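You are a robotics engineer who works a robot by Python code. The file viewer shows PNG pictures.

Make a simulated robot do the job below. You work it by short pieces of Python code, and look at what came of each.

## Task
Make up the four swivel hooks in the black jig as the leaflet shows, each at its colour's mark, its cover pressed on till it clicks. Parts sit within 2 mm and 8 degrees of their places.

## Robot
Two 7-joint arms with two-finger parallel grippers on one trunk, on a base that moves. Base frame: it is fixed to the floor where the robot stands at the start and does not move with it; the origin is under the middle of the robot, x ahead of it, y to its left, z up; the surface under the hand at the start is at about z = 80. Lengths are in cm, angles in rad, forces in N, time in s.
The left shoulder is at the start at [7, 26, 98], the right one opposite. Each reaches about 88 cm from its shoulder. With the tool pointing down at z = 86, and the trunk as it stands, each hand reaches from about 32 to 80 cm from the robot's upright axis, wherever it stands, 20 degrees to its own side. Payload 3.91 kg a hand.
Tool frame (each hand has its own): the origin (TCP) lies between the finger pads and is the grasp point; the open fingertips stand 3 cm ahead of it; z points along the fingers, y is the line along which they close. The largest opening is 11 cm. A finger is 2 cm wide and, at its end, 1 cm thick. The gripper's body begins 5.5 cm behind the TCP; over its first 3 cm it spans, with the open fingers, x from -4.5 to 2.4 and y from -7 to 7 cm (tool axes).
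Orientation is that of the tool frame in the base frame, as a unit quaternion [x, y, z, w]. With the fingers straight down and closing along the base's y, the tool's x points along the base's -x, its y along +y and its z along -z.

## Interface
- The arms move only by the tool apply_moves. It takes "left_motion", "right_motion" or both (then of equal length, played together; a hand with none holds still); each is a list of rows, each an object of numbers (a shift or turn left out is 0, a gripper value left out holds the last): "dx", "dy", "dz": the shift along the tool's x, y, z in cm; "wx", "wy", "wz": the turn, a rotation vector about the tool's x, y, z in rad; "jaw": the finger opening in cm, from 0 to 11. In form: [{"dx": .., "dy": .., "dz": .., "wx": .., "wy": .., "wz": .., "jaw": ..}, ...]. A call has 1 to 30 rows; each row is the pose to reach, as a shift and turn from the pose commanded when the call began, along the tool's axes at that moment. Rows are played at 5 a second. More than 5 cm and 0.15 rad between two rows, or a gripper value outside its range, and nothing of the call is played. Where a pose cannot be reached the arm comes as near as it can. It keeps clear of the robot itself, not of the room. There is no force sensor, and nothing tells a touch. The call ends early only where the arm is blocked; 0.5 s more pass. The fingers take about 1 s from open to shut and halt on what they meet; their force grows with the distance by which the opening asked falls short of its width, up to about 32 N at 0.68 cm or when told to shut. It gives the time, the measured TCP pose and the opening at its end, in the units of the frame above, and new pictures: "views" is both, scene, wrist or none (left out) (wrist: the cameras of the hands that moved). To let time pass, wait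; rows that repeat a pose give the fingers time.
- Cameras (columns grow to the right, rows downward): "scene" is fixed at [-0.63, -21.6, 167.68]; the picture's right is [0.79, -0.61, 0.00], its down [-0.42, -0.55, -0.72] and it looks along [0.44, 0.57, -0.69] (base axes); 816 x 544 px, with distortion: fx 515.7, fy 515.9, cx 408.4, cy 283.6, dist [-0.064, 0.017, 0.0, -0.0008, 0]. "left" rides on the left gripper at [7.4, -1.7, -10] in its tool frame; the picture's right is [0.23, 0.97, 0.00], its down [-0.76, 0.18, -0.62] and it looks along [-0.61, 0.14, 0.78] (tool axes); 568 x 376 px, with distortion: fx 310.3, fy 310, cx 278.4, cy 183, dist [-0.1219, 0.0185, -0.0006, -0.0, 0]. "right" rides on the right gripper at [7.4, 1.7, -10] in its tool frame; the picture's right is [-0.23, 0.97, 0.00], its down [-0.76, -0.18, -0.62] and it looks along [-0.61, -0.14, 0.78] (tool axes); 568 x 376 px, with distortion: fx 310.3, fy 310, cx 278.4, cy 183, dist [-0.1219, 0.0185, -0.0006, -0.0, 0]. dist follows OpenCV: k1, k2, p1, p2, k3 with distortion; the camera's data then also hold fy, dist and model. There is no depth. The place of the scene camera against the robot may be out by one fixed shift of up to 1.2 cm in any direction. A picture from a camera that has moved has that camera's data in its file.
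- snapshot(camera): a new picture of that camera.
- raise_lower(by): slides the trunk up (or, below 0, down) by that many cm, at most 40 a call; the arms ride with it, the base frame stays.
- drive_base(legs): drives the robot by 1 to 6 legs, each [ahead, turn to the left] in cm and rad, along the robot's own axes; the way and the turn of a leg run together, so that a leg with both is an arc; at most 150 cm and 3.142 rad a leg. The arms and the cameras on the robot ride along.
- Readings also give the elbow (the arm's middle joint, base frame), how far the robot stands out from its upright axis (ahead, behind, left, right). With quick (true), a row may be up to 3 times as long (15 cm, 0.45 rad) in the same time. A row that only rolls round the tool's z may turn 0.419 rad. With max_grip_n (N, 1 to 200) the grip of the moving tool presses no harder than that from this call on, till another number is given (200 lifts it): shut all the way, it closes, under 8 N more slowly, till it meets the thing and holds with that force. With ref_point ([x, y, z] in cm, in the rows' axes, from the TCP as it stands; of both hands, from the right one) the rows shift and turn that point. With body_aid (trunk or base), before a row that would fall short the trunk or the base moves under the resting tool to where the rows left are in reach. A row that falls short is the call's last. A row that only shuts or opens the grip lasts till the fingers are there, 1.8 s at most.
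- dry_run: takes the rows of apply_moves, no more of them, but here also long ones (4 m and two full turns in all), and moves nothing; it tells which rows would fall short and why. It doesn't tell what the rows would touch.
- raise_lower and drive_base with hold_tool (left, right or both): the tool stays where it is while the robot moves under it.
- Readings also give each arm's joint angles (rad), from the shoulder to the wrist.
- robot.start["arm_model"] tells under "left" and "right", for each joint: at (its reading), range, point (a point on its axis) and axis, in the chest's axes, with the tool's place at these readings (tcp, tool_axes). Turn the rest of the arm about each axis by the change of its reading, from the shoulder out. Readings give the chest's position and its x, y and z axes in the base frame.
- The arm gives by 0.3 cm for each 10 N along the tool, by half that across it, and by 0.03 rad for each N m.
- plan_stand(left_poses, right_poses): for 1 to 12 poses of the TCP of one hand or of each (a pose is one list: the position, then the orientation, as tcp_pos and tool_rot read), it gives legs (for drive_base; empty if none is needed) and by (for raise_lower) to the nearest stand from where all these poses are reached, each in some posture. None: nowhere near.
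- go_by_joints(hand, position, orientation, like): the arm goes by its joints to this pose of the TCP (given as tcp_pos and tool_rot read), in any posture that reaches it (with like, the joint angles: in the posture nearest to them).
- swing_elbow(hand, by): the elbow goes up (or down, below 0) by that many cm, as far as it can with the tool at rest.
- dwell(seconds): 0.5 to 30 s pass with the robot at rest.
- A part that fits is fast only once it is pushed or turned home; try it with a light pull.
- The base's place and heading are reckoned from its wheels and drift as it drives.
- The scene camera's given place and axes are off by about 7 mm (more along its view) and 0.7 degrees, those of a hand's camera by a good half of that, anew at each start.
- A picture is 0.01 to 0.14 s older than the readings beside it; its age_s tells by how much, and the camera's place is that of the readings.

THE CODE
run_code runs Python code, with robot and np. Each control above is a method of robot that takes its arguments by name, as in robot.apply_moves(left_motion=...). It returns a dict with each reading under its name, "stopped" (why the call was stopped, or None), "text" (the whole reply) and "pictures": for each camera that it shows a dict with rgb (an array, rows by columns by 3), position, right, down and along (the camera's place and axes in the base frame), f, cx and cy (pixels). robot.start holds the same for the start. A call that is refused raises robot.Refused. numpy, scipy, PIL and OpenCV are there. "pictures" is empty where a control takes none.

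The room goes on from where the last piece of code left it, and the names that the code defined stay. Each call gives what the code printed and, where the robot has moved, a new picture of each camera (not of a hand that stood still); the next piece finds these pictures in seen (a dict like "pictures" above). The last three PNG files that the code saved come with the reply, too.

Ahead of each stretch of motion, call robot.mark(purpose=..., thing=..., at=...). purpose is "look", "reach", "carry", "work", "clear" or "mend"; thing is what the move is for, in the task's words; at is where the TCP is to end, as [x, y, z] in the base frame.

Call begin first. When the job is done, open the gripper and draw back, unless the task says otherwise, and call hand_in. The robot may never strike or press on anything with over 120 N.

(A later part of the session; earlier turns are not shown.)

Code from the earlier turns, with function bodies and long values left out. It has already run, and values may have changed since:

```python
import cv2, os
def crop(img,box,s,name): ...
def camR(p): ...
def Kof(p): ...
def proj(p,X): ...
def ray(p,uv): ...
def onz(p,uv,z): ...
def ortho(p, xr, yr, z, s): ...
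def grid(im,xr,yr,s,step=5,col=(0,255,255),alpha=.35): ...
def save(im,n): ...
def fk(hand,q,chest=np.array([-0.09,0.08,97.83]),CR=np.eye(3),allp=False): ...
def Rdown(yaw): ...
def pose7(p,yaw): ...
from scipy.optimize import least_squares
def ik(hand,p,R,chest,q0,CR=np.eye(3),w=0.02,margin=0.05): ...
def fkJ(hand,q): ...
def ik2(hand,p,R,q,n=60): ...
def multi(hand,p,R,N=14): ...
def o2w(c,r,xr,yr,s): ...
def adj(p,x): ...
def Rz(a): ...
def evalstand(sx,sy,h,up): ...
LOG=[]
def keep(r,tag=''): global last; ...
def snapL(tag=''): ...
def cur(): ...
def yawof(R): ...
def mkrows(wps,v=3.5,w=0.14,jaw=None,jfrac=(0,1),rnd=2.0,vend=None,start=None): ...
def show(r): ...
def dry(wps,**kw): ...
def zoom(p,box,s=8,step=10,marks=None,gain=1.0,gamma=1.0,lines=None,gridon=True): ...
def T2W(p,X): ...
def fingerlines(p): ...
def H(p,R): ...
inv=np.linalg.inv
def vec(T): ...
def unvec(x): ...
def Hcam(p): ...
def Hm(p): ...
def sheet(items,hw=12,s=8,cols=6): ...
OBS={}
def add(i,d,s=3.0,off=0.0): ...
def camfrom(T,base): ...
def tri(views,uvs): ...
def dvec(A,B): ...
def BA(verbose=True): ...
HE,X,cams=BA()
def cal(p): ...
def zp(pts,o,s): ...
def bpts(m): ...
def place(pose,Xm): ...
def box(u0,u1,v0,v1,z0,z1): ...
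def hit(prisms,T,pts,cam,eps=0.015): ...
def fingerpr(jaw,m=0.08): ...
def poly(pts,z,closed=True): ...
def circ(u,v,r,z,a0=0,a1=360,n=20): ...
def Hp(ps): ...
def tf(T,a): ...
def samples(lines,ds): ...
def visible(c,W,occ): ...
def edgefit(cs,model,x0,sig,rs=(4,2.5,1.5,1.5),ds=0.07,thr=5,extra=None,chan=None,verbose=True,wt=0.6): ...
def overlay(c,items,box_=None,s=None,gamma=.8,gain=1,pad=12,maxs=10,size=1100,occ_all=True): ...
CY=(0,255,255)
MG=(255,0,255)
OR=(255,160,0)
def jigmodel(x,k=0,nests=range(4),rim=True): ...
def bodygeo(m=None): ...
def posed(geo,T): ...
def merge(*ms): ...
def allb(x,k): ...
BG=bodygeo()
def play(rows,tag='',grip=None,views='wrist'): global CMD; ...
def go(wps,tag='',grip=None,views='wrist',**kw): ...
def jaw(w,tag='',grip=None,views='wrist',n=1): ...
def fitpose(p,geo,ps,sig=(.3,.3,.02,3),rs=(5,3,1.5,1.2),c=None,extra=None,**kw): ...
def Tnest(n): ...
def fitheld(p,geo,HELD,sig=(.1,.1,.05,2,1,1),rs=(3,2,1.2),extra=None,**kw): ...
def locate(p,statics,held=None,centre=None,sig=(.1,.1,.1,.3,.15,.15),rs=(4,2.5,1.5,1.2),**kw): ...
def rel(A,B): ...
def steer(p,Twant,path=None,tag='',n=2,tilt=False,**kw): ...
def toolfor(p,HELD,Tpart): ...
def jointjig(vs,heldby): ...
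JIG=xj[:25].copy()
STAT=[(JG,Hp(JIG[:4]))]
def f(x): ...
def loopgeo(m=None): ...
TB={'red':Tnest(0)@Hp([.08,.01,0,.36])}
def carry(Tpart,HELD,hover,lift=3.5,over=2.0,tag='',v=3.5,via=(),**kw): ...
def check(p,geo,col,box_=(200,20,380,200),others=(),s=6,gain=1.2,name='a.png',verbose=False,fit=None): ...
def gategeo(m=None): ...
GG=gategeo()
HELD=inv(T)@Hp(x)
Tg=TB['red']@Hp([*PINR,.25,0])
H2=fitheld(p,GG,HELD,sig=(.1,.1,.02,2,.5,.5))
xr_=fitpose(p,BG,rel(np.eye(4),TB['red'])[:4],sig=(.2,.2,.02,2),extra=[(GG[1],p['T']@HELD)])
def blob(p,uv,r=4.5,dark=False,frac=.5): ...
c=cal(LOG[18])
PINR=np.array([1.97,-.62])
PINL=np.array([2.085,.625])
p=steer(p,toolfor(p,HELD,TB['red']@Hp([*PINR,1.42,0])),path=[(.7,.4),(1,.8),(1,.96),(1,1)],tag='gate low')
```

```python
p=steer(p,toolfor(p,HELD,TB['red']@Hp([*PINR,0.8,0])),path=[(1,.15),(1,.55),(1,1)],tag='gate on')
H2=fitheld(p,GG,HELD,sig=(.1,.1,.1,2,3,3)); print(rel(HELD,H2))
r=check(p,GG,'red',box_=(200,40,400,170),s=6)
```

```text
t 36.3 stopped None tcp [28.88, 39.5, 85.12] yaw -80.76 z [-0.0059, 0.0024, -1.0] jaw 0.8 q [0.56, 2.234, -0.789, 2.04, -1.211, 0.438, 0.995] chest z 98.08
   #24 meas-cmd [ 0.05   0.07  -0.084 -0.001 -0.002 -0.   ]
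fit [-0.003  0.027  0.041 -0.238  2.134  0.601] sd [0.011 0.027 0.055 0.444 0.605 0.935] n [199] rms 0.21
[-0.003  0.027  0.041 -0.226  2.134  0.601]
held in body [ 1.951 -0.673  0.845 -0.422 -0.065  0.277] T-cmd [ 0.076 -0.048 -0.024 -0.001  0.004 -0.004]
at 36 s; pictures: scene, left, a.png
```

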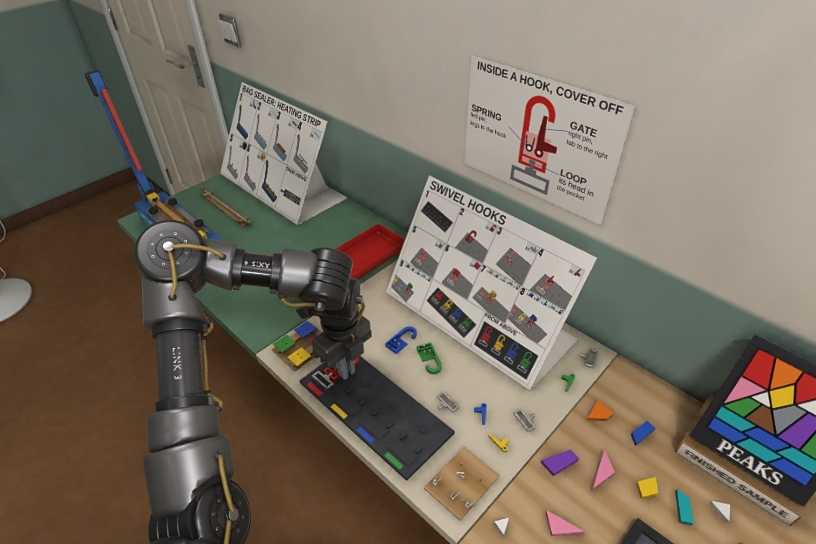

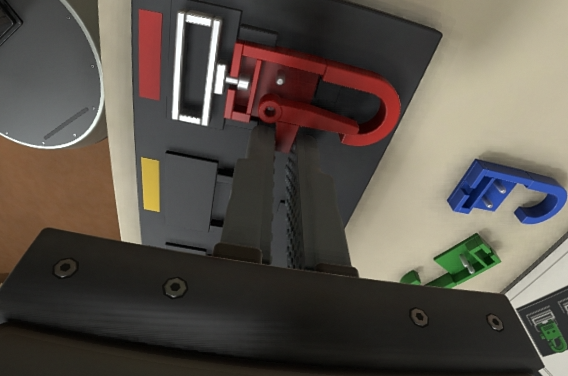

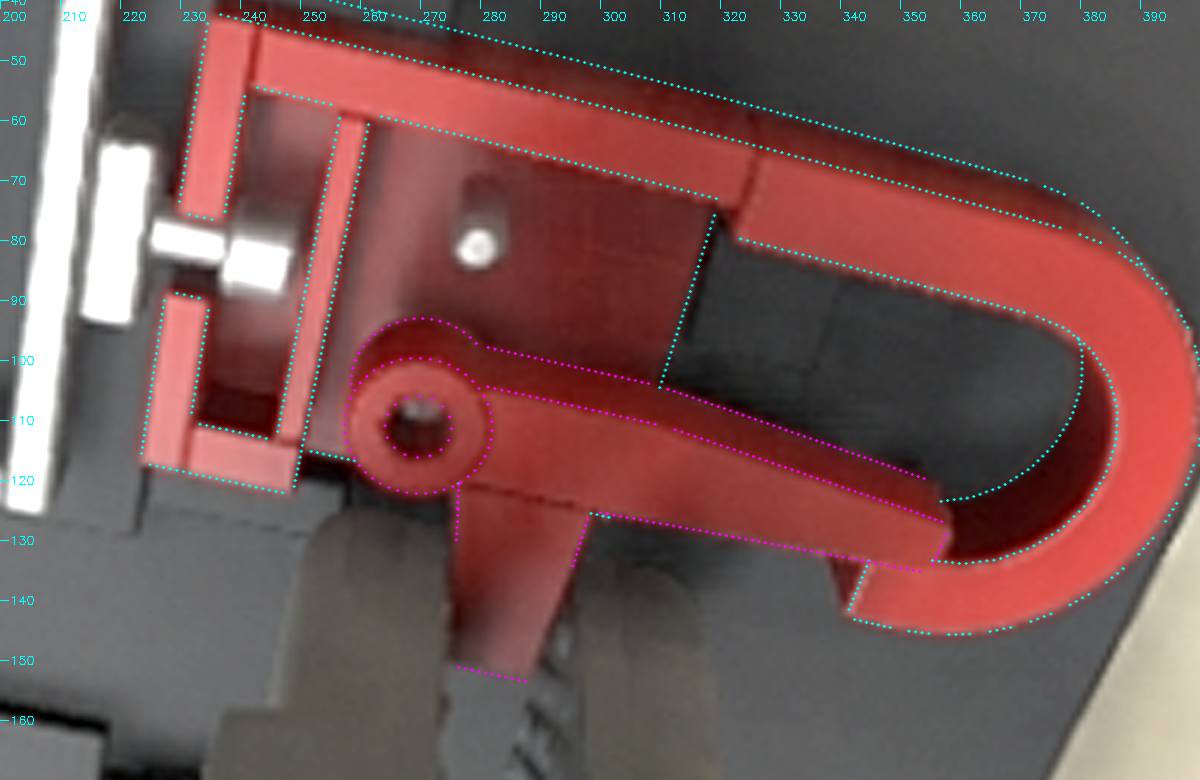

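```python
p=steer(p,toolfor(p,HELD,TB['red']@Hp([PINR[0],PINR[1]-.02,0.31,-.2])),path=[(1,.5),(1,1)],tag='gate down')
r=check(p,GG,'red',box_=(200,40,400,170),s=6)
robot.mark(purpose='clear',thing='red gate',at=(cur()[0]+[0,0,3]).tolist())
p=jaw(1.25,'gate released')
T=locate(p,STAT,(GG,HELD),verbose=False); x=fitpose(p,GG,rel(np.eye(4),TB['red']@Hp([*PINR,.25,0]))[:4],sig=(.1,.1,.1,3),rs=(3,2,1.2),extra=[(BG[1],TB['red'])]); print(rel(TB['red'],Hp(x)))
save(overlay(cal(p),[(*posed(BG,TB['red']),CY),(*posed(GG,Hp(x)),MG)],box_=(200,40,400,170),s=6),'b.png')
save(zoom(LOG[1],(135,20,225,115),12),'c.png')
```

```text
t 37.0 stopped None tcp [28.92, 39.55, 84.68] yaw -80.76 z [-0.0087, 0.0021, -1.0] jaw 0.8 q [0.564, 2.225, -0.803, 2.04, -1.206, 0.426, 0.995] chest z 98.08
   #25 meas-cmd [ 0.068  0.079  0.011 -0.002  0.    -0.004]
held in body [ 1.994 -0.629  0.261 -0.42  -0.084  0.292] T-cmd [ 0.09  -0.037 -0.073 -0.002  0.004 -0.008]
t 37.6 stopped None tcp [28.85, 39.58, 84.57] yaw -80.76 z [-0.0087, 0.0021, -1.0] jaw 1.22 q [0.567, 2.225, -0.806, 2.04, -1.204, 0.426, 0.993] chest z 98.08
   #26 meas-cmd [-0.002  0.109 -0.099 -0.002  0.    -0.004]
fit [27.634 41.221 81.391  8.201] sd [0.012 0.025 0.055 0.166] n [199] rms 0.24
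[ 1.932 -0.606  0.248 -0.559  0.     0.   ]
at 38 s; pictures: scene, left, a.png, b.png, c.png
```

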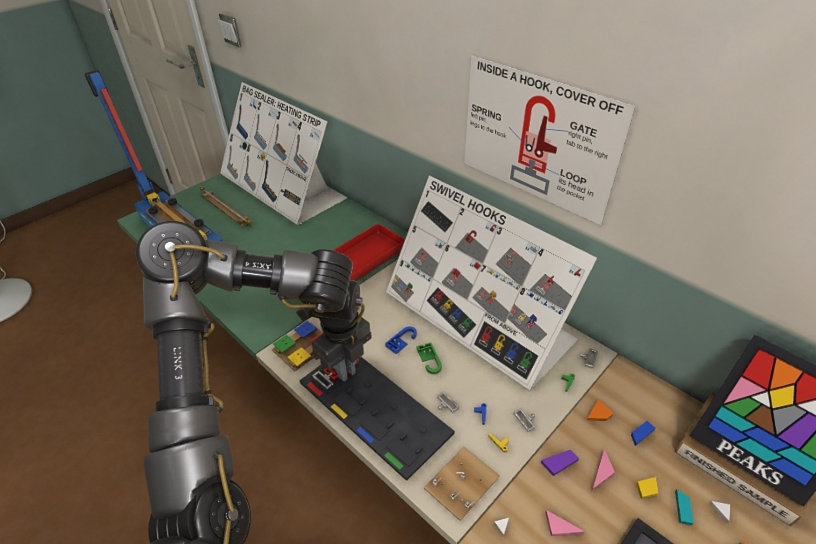

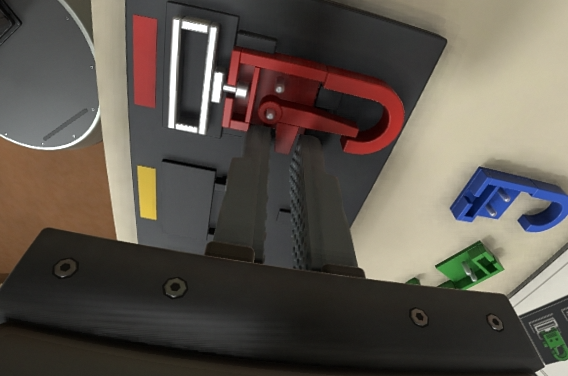

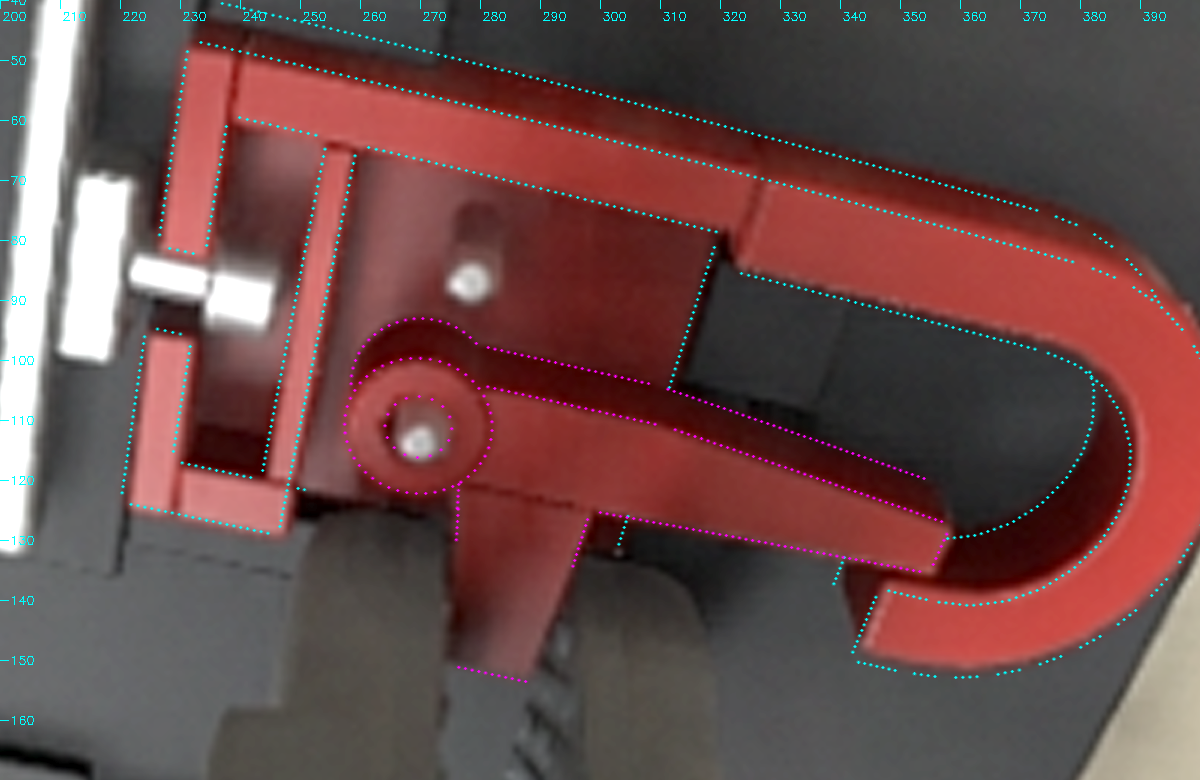

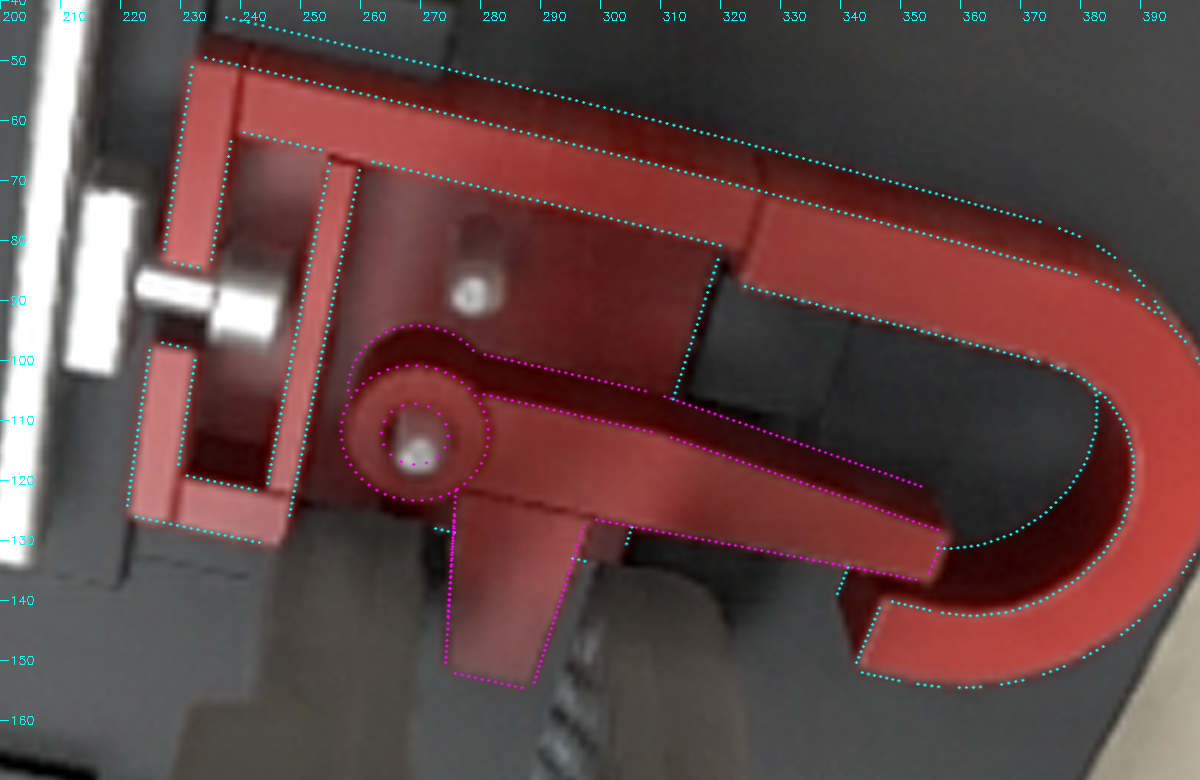

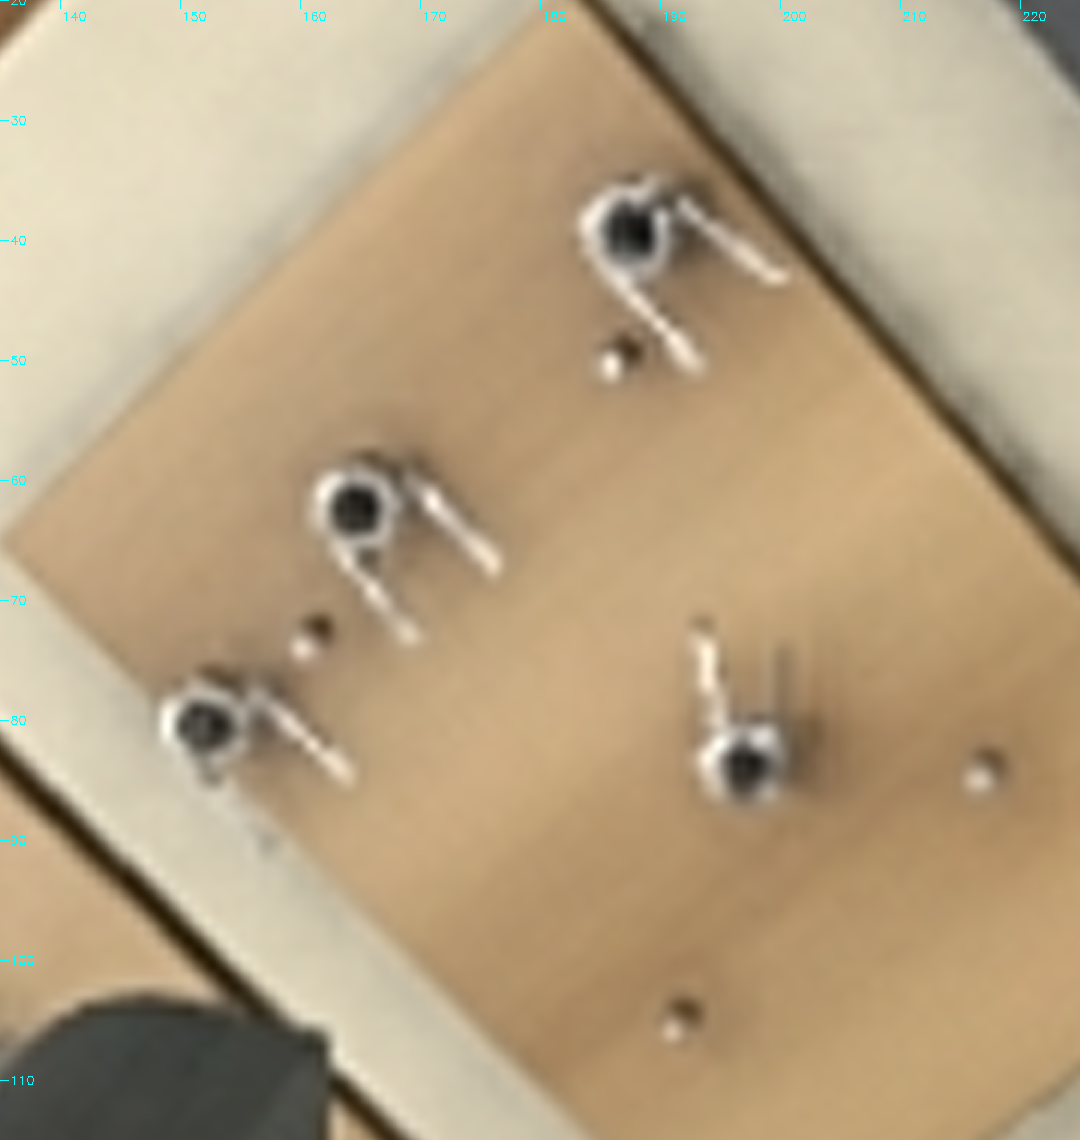

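```python
TG={'red':Hp(x)}
c1=cal(LOG[1])
sp=np.array([(632,234),(357,508),(203,727),(746,766)])/12+[135,20]; print(onz(c1,sp,81.3))
lg=np.array([(785,280),(695,370),(498,572),(415,638),(350,780),(267,845),(783,650),(703,630)])/12+[135,20]; print(onz(c1,lg[::2],80.65),onz(c1,lg[1::2],81.25))
pg=np.array([(612,366),(305,648),(981,776),(676,1026)])/12+[135,20]; print(onz(c1,pg,81.17))
robot.mark(purpose='reach',thing='spring',at=[28.8,9.5,86.5])
p0_,R0_=cur()
wp=[(p0_+[0,0,3.0],R0_),(np.array([29,14,89]),Rdown(-160)),(np.array([28.8,9.5,86.5]),Rdown(-170))]
dry(wp)
```

```text
[[28.801 10.652 81.3  ]
 [29.551  6.758 81.3  ]
 [30.504  3.966 81.3  ]
 [33.523  8.559 81.3  ]]
[[29.907 11.441 80.65 ]
 [30.817  7.29  80.65 ]
 [31.78   4.591 80.65 ]
 [32.851  9.326 80.65 ]] [[30.113 10.41  81.25 ]
 [30.86   6.42  81.25 ]
 [31.807  3.697 81.25 ]
 [32.197  8.985 81.25 ]]
[[29.702  9.709 81.17 ]
 [30.402  5.343 81.17 ]
 [34.769 10.526 81.17 ]
 [35.49   6.179 81.17 ]]
14 every row is in reach
at 38 s; pictures: scene
```

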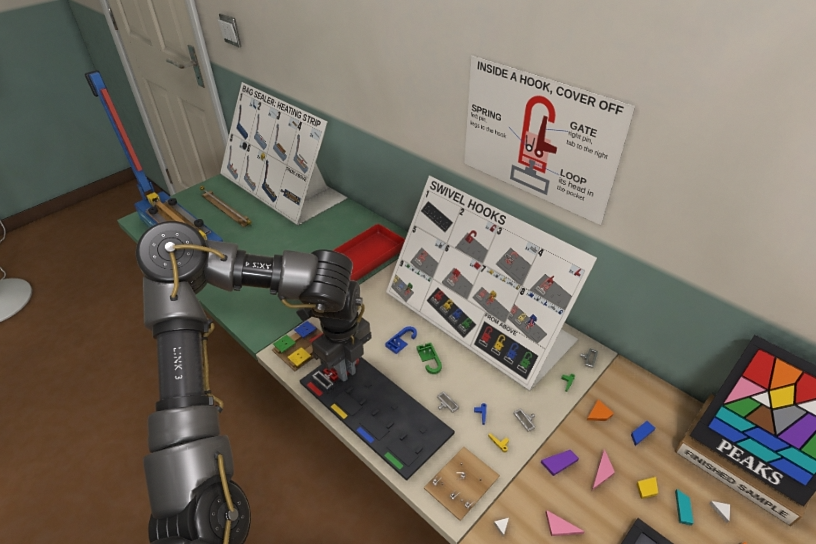

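```python
pa=go([(p0_+[0,0,1.2],R0_),(p0_+[0,-.5,3.5],R0_),(np.array([29.5,11.5,87.5]),Rdown(-125))],'springs side',jaw=3.0,jfrac=(.35,1),rnd=1.0)
pb=go([(np.array([28.8,8.6,85.8]),Rdown(-168))],'springs front')
save(zoom(pa,(180,20,400,220),6),'a.png');save(zoom(pb,(190,0,430,170),6),'b.png')
```

```text
t 40.3 stopped None tcp [29.75, 11.41, 87.47] yaw -124.97 z [-0.001, 0.0062, -1.0] jaw 3.0 q [-0.295, 2.368, 0.225, 2.183, -0.967, 0.508, 1.091] chest z 97.97
   #27 meas-cmd [ 0.134  0.021 -0.086  0.005  0.001 -0.004]
t 41.9 stopped None tcp [28.65, 8.64, 85.89] yaw -167.83 z [-0.0004, 0.004, -1.0] jaw 3.0 q [-0.393, 2.381, 0.321, 2.213, -0.941, 0.454, 0.443] chest z 97.97
   #28 meas-cmd [-0.029  0.072 -0.008  0.009  0.002 -0.001]
at 42 s; pictures: scene, left, a.png, b.png
```

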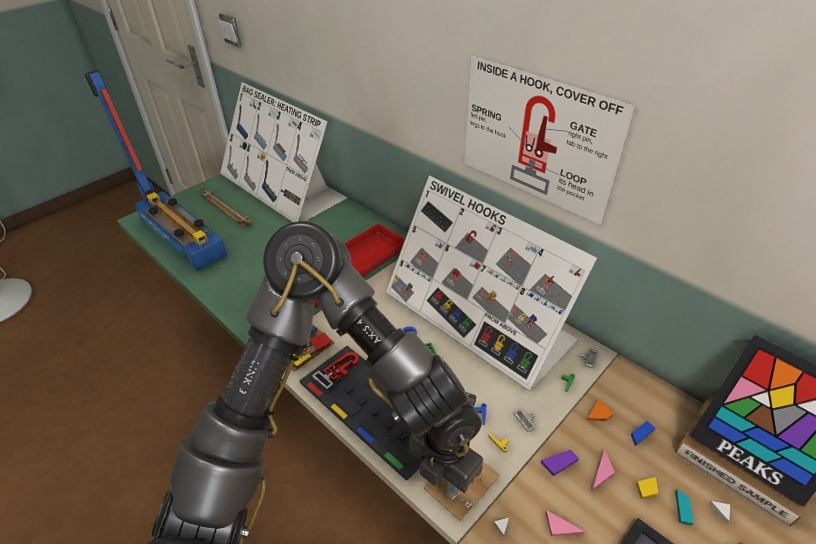

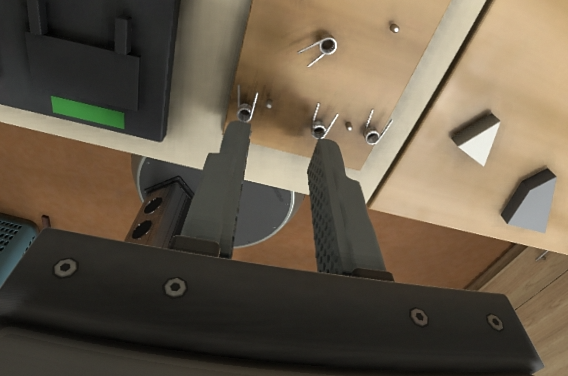

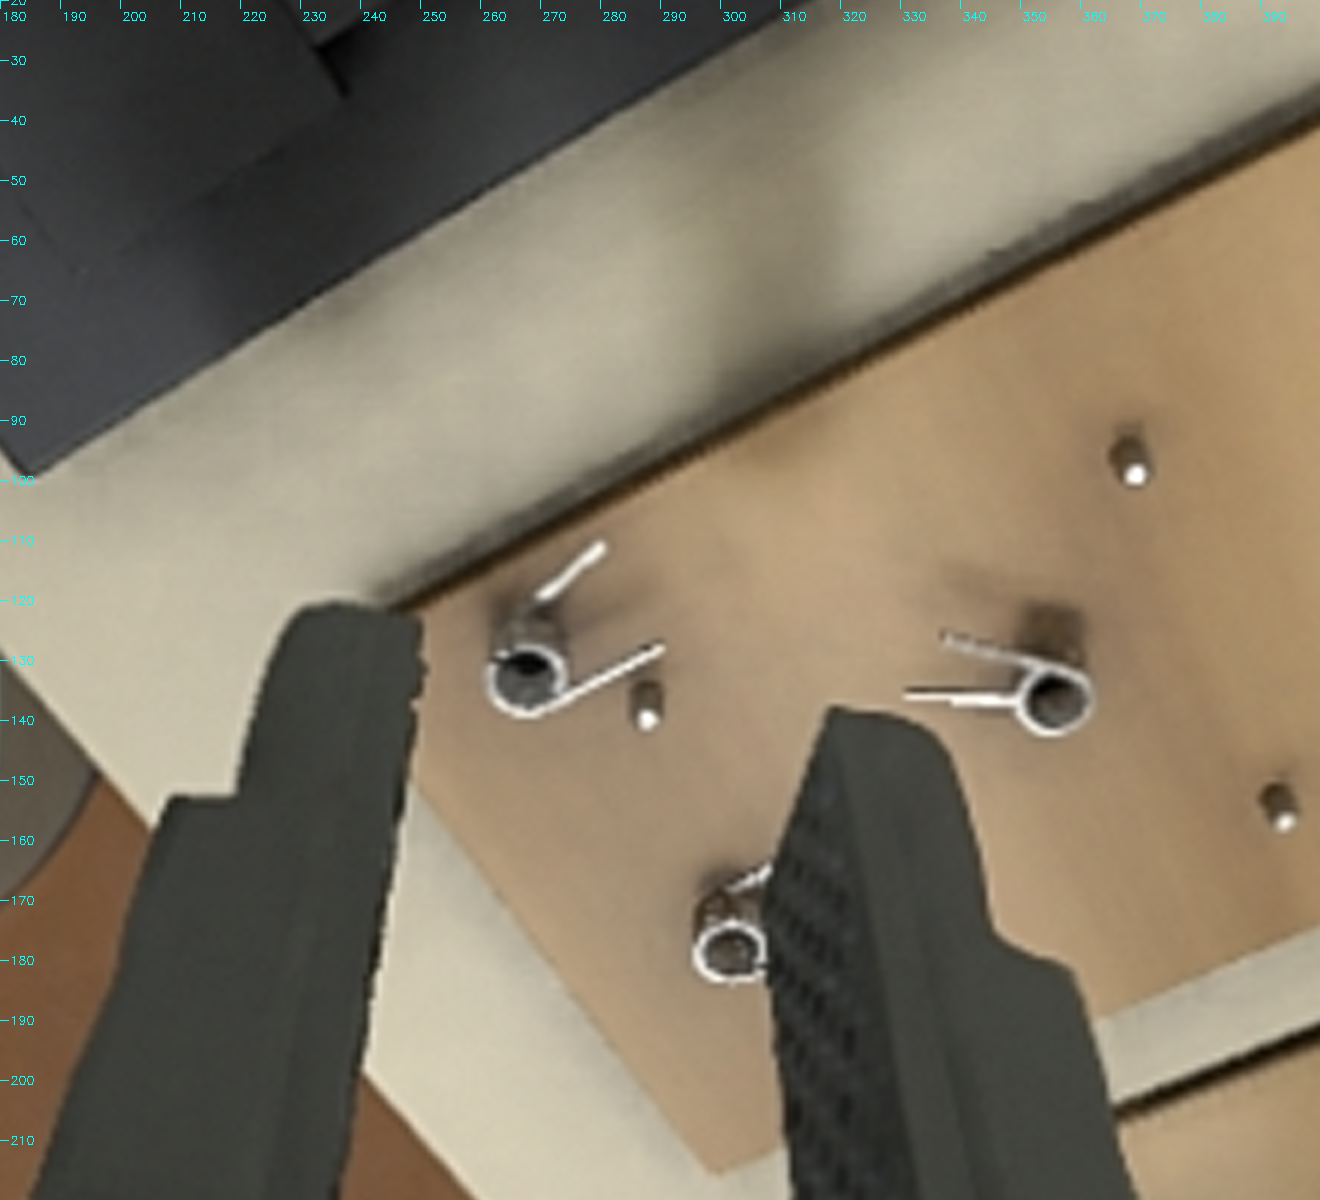

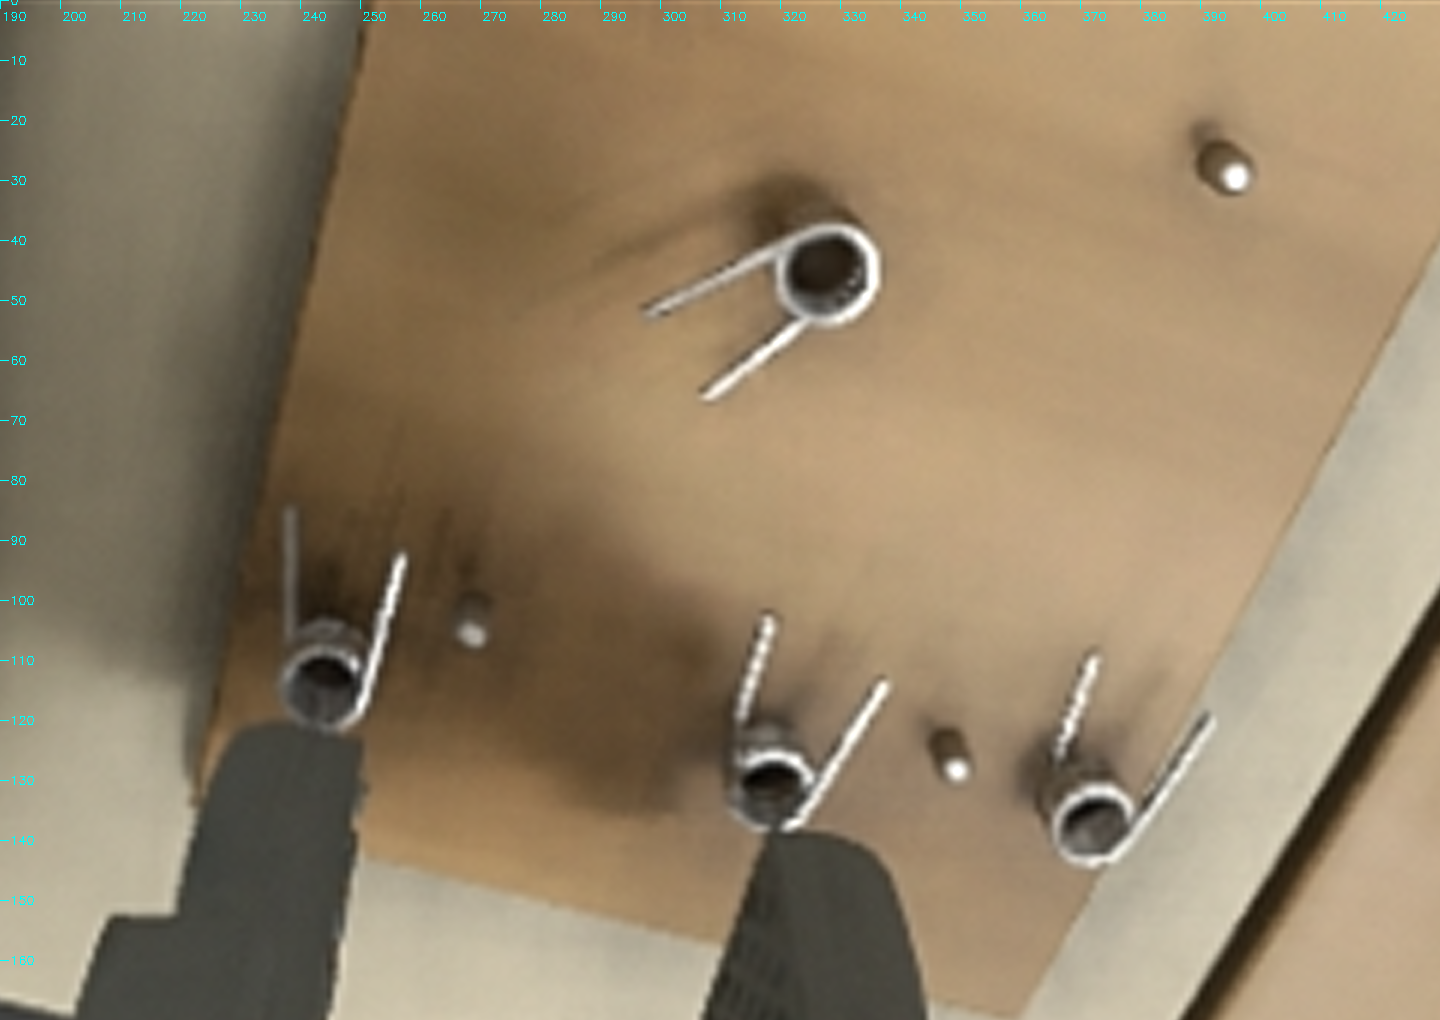

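```python
for q in (pa,pb): locate(q,STAT)
ca,cb=cal(pa),cal(pb)
A=zp(dict(c1=(527,682),c2=(731,952),c4=(1055,702),l1=(604,546),r1=(663,649),l4=(905,695),r4=(943,637),p1=(648,718),p3=(1135,474),p4=(1286,821),bNR=(718,1175)),(180,20),6)
B=zp(dict(c1=(325,686),c2=(772,790),c3=(1094,824),c4=(828,274),l1=(290,509),r1=(403,555),l2=(770,614),r2=(886,682),l3=(1095,655),r3=(1212,717),l4=(703,399),r4=(645,314),p1=(473,634),p2=(957,769),p4=(1236,177),bNR=(1018,1018)),(190,0),6)
C=dict(c1=sp[0],c2=sp[1],c3=sp[2],c4=sp[3],l1=lg[0],r1=lg[1],l2=lg[2],r2=lg[3],l3=lg[4],r3=lg[5],l4=lg[6],r4=lg[7],p1=pg[0],p2=pg[1],p3=pg[2],p4=pg[3],bNR=OBS[(1,'bNR')])
SPT={}
for k in C:
    vs_=[(c,d[k]) for c,d in((ca,A),(cb,B),(c1,C)) if k in d]
    SPT[k]=tri([a for a,_ in vs_],[b for _,b in vs_]); print(k,SPT[k],[np.round(proj(a,SPT[k])[0]-b,1).tolist() for a,b in vs_])
```

```text
code18:45: RuntimeWarning: invalid value encountered in cast
  ui=np.clip(np.round(uv).astype(int),0,[567,375]); ok&=BODYMASK[ui[:,1],ui[:,0]]==0
fit [ 0.057  0.086  0.265 -0.174 -0.051  0.058] sd [0.027 0.018 0.05  0.064 0.133 0.141] n [280] rms 0.23
fit [-0.083  0.014  0.024 -0.113  0.193 -0.027] sd [0.02  0.012 0.03  0.087 0.11  0.108] n [417] rms 0.18
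c1 [28.75  10.686 81.27 ] [[1.5, 0.4], [-0.4, 0.3], [0.0, -0.6]]
c2 [29.482  6.76  81.149] [[1.6, 0.9], [-0.4, -0.2], [0.0, -0.9]]
c3 [30.505  3.992 81.277] [[0.5, 0.4], [0.2, -0.2]]
c4 [33.479  8.521 81.078] [[2.0, 0.2], [-0.2, 0.5], [-0.1, -0.8]]
l1 [29.852 11.497 80.705] [[1.4, 0.4], [-0.4, 0.3], [0.0, -0.6]]
r1 [30.074 10.504 81.227] [[1.5, 0.7], [0.2, 0.9], [0.5, -0.8]]
l2 [30.802  7.437 80.859] [[0.7, 0.7], [0.4, -0.1]]
r2 [30.858  6.428 81.265] [[0.0, 0.0], [0.0, -0.0]]
l3 [31.744  4.753 80.884] [[0.5, 0.4], [0.2, -0.2]]
r3 [31.817  3.666 81.181] [[0.1, 0.1], [0.0, -0.0]]
l4 [32.368  9.364 81.511] [[6.1, -0.8], [-6.8, -3.7], [-3.7, -1.2]]
r4 [32.439  9.255 80.69 ] [[-0.5, 3.1], [4.7, 4.9], [4.1, -0.9]]
p1 [29.642  9.728 81.045] [[1.6, 1.0], [-0.5, -0.2], [0.1, -0.8]]
p2 [30.399  5.386 81.21 ] [[0.3, 0.2], [0.1, -0.1]]
p3 [34.697 10.583 81.112] [[1.8, 0.9], [0.1, -0.9]]
p4 [35.486  6.035 80.754] [[2.0, 0.1], [0.1, 0.4], [-0.2, -0.9]]
bNR [27.926  2.873 80.245] [[0.2, 0.6], [-0.5, -0.8], [-0.2, -0.1]]
at 42 s; pictures: none, as the robot has not moved
```

```python
C['l4'],C['r4']=lg[7],lg[6]
C2={'p3':OBS[(2,'pgL')],'p4':OBS[(2,'pgR')],'bNR':OBS[(2,'bNR')]}
names=list(C); jNR=tf(Hp(JIG[:4]),[JIG[20],JIG[23],0])[0]
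def f(x):
    Ta=Hm(pa)@unvec(x[:6]); Tb_=pb['T']@unvec(x[6:12]); Xs=x[12:].reshape(-1,3); r=[x[:6]/np.r_[[.07]*3,[.002]*3],x[6:12]/np.r_[[.02]*3,[.001]*3]]
    for c,d,sg in((camfrom(Ta@HE,pa),A,.3),(camfrom(Tb_@HE,pb),B,.3),(c1,C,.4),(cal(LOG[2]),C2,.4)):
        idx=[j for j,n in enumerate(names) if n in d]; r.append(((proj(c,Xs[idx])-np.array([d[names[j]] for j in idx]))/sg).ravel())
    r.append((proj(camfrom(Ta@HE,pa),jNR)[0]-(np.array([33,478])/6+[180,20]))/.4)
    g=lambda L:np.array([Xs[names.index(n),2] for n in L])
    for L in(['c1','c2','c3','c4','r1','r2','r3','r4'],['l1','l2','l3','l4'],['p1','p2','p3','p4']): r.append((g(L)-g(L).mean())/.02)
    return np.concatenate(r)
s=least_squares(f,np.r_[np.zeros(12),np.ravel([SPT[n] for n in names])],loss='soft_l1'); print(s.x[:12],np.sqrt(np.mean(s.fun**2)))
SPT=dict(zip(names,s.x[12:].reshape(-1,3))); pa['T']=Hm(pa)@unvec(s.x[:6]); pb['T']=pb['T']@unvec(s.x[6:12]); print(SPT)
SPR={}
for k in '1234':
    c_,l_,r_=SPT['c'+k],SPT['l'+k],SPT['r'+k]; m=(l_+r_)/2-c_; ang=np.degrees(np.arctan2(m[1],m[0])); SPR[k]=np.r_[c_,ang]
    Ti=inv(Hp(SPR[k])); print(k,SPR[k],'l',tf(Ti,l_),'r',tf(Ti,r_),'pegs',[np.round(tf(Ti,SPT[n])[0,:2],2).tolist() for n in names if n[0] in 'pc' and 0.1<np.linalg.norm(SPT[n]-c_)<3.2])
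cb=cal(pb); print(np.linalg.norm(np.diff(onz(cb,np.array([(777,274),(880,274)])/6+[190,0],SPT['c4'][2]),axis=0)),np.linalg.norm(np.diff(onz(cb,np.array([(790,274),(866,274)])/6+[190,0],SPT['c4'][2]),axis=0)))
```

```text
[ 0.022  0.116 -0.058  0.     0.    -0.    -0.015  0.015 -0.011 -0.    -0.     0.   ] 0.708970808180182
{'c1': array([28.778, 10.653, 81.323]), 'c2': array([29.534,  6.778, 81.319]), 'c3': array([30.508,  4.025, 81.321]), 'c4': array([33.528,  8.559, 81.321]), 'l1': array([29.895, 11.471, 80.787]), 'r1': array([30.13 , 10.509, 81.325]), 'l2': array([30.784,  7.44 , 80.791]), 'r2': array([30.861,  6.429, 81.321]), 'l3': array([31.712,  4.718, 80.792]), 'r3': array([31.837,  3.726, 81.319]), 'l4': array([32.155,  8.837, 80.788]), 'r4': array([32.676,  9.642, 81.324]), 'p1': array([29.677,  9.708, 81.144]), 'p2': array([30.368,  5.356, 81.15 ]), 'p3': array([34.799, 10.545, 81.146]), 'p4': array([35.495,  6.178, 81.149]), 'bNR': array([28.041,  2.97 , 80.558])}
1 [28.778 10.653 81.323 15.258] l [[ 1.292  0.495 -0.536]] r [[ 1.266 -0.495  0.002]] pegs [[0.62, -1.15]]
2 [29.534  6.778 81.319  6.939] l [[ 1.321  0.506 -0.527]] r [[ 1.275 -0.506  0.002]] pegs [[0.63, -2.85], [0.5, 2.89], [0.66, -1.51]]
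3 [30.508  4.025 81.321  8.86 ] l [[ 1.296  0.5   -0.53 ]] r [[ 1.267 -0.5   -0.002]] pegs [[-0.54, 2.87], [0.07, 1.34]]
4 [ 33.528   8.559  81.321 148.54 ] l [[ 1.316  0.479 -0.534]] r [[ 1.292 -0.479  0.002]] pegs [[-0.05, -2.36], [-2.92, 1.0]]
0.7647608296913759 0.5642583483416209
at 42 s; pictures: none, as the robot has not moved
```

```python
# spring frame: origin = centre of the top turn, u between the legs
def springgeo():
    return [circ(0,0,.335,0,0,360,20),np.array([[.1,-.355,0],[1.25,-.495,0]]),np.array([[.45,.39,-.53],[1.27,.49,-.53]])],[]
SG=springgeo()
def ridgefit(c,geo,T0,sig,occ=(),rs=(4,2.5,1.5,1.2),verbose=True):
    sig=np.array(sig,float); x=np.zeros(len(sig)); im=c['rgb'].astype(np.float32); g=im[...,2]*.7+im[...,1]*.3
    V=np.vstack(geo[0]); i,t=samples(geo[0],.04); M=V[i]*(1-t)+V[i+1]*t; Dm=V[i+1]-V[i]; Dm/=np.linalg.norm(Dm,axis=1,keepdims=True)
    for rad in rs:
        T=T0@Hp(x); W=tf(T,M); ok=visible(c,W,list(occ)); uv=proj(c,W); tg_=proj(c,tf(T,M+.01*Dm))-uv; tg_/=np.linalg.norm(tg_,axis=1,keepdims=True); n=np.c_[-tg_[:,1],tg_[:,0]]
        o=np.arange(-rad-2,rad+2.01,.25); prof=0
        for a in(-.7,0,.7):
            q=uv[:,None]+n[:,None]*o[None,:,None]+a*tg_[:,None]; prof=prof+cv2.remap(g,q[...,0].astype(np.float32),q[...,1].astype(np.float32),cv2.INTER_CUBIC)/3
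        rr=prof[:,8:-8]-.5*(prof[:,:-16]+prof[:,16:]); oo=o[8:-8]
        sc=np.clip(rr,0,None)*np.exp(-.5*(oo/(rad*.9))**2); j=sc.argmax(1); ar=np.arange(len(j)); w=np.clip(rr[ar,j]/50,0,1)*ok*(rr[ar,j]>10); m=uv+n*oo[j][:,None]
        s=least_squares(lambda y:np.r_[w*((proj(c,tf(T0@Hp(y),M))-m)*n).sum(1)/.6,y/sig],x,loss='cauchy',f_scale=max(1,rad*.6),x_scale=sig); x=s.x
    if verbose: print('ridge',x,'n',int((w>0).sum()),'rms %.2f'%(.6*np.sqrt(np.mean(s.fun**2))))
    return T0@Hp(x)
def springgrasp(Ts,extra_rot=0,xc=.6,depth=.27):
    R=Rdown(rel(np.eye(4),Ts)[3]-6.5+extra_rot-180); return H(Ts[:3,3]+[0,0,.04+2.95-depth]-R[:,0]*xc,R)
Tw=springgrasp(Hp(SPR['1'])); robot.mark(purpose='reach',thing='spring',at=Tw[:3,3].tolist())
p=go([(Tw[:3,3]+[0,0,1.4],Tw[:3,:3]),(Tw[:3,3]+[0,0,.75],Tw[:3,:3])],'above spring',jaw=1.5,v=1.2)
T=locate(p,STAT,sig=(.07,.07,.07,.2,.12,.12)); c=cal(p)
Ts=ridgefit(c,SG,Hp(SPR['1']),[.15,.15,.02,4]); print(rel(Hp(SPR['1']),Ts),'in tool',(inv(T)@Ts)[:3,3])
others=[(*posed(SG,Hp(SPR[k])),OR) for k in '234']
save(overlay(c,[(*posed(SG,Ts),MG)]+others,box_=(240,20,430,170),s=7),'a.png')
```

```text
t 43.2 stopped None tcp [28.14, 10.61, 84.73] yaw -171.05 z [0.0008, -0.01, -1.0] jaw 1.56 q [-0.358, 2.325, 0.278, 2.26, -0.951, 0.408, 0.367] chest z 97.97
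   #29 meas-cmd [-0.075  0.13  -0.053 -0.001  0.001  0.003]
fit [ 0.1   -0.071  0.193 -0.076  0.164 -0.012] sd [0.021 0.006 0.025 0.07  0.089 0.108] n [326] rms 0.21
ridge [ 0.112  0.17  -0.001 -0.078] n 17 rms 0.15
[ 0.112  0.17  -0.001 -0.078  0.     0.   ] in tool [ 0.823 -0.08   3.212]
at 43 s; pictures: scene, left, a.png
```

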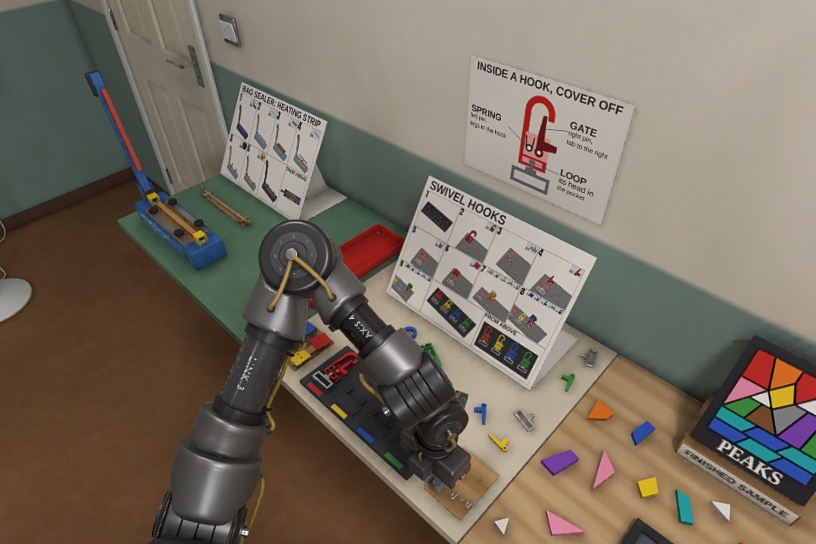

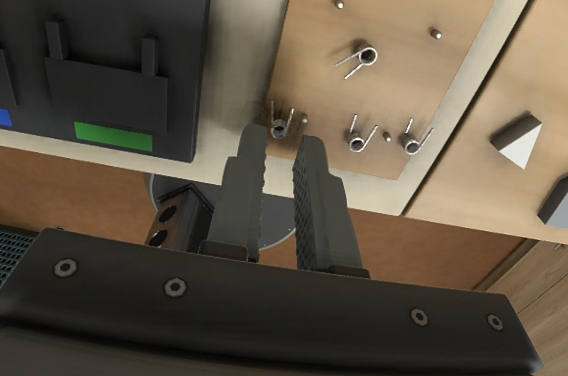

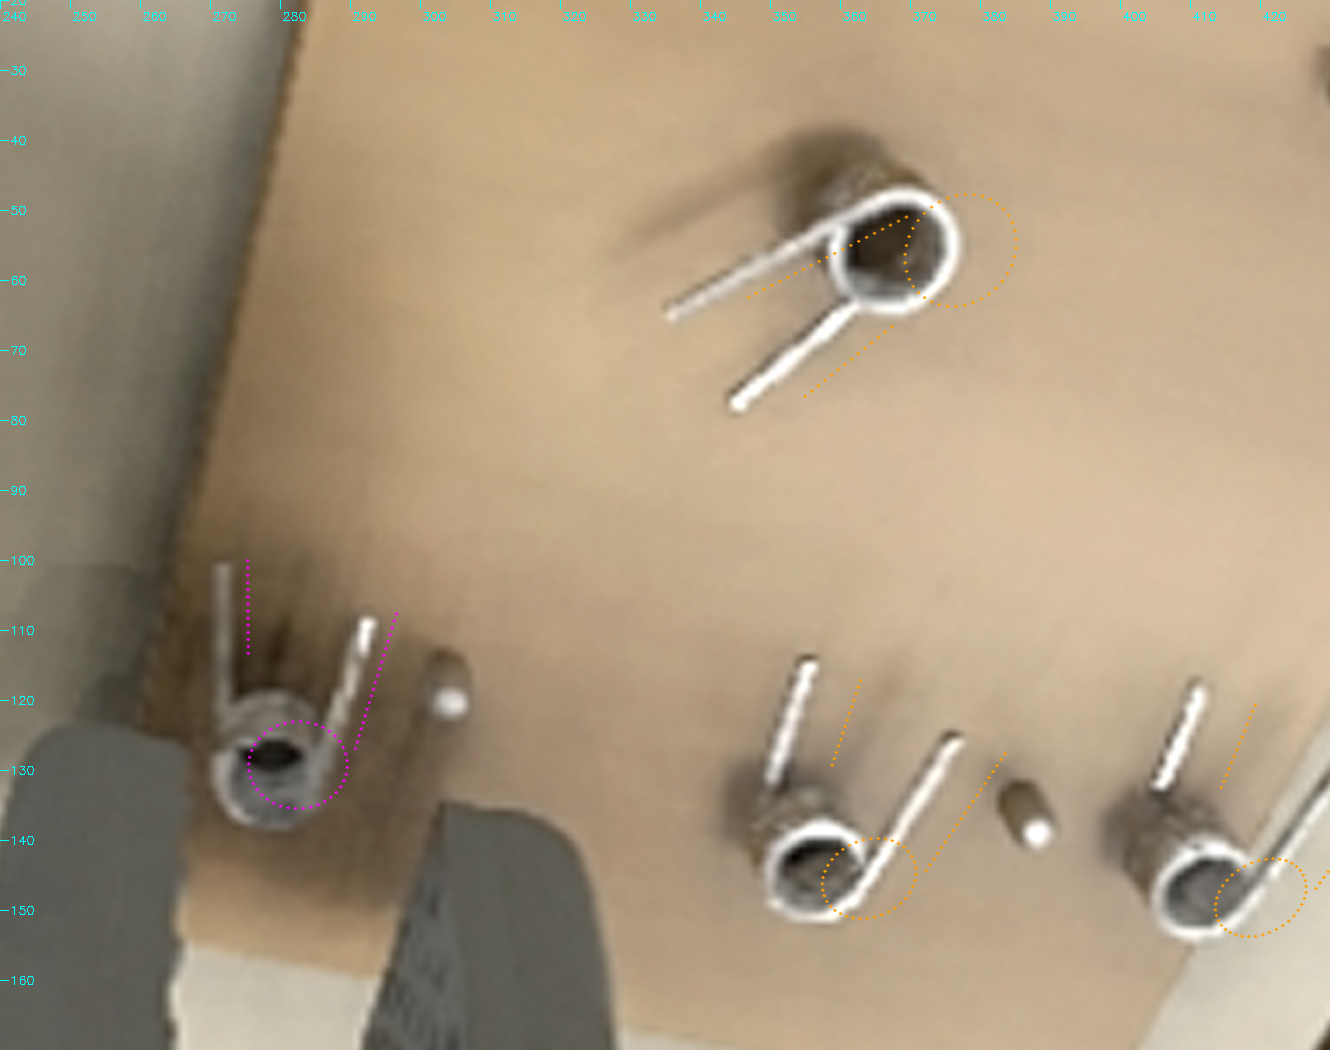

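```python
craw=camfrom(Hm(p)@HE,p)
save(overlay(cal(p),[(*posed(*STAT[0]),CY)],box_=(0,0,230,180),s=5,gain=1.8),'a.png')
save(overlay(craw,[(*posed(*STAT[0]),CY)]+[(*posed(SG,Hp(SPR[k])),OR) for k in '1234'],box_=(0,0,450,180),s=3,gain=1.5),'b.png')
save(overlay(cal(pb),[(*posed(*STAT[0]),CY)]+[(*posed(SG,Hp(SPR[k])),OR) for k in '1234'],box_=(0,0,450,180),s=3,gain=1.5),'c.png')
```

```text
at 43 s; pictures: a.png, b.png, c.png
```

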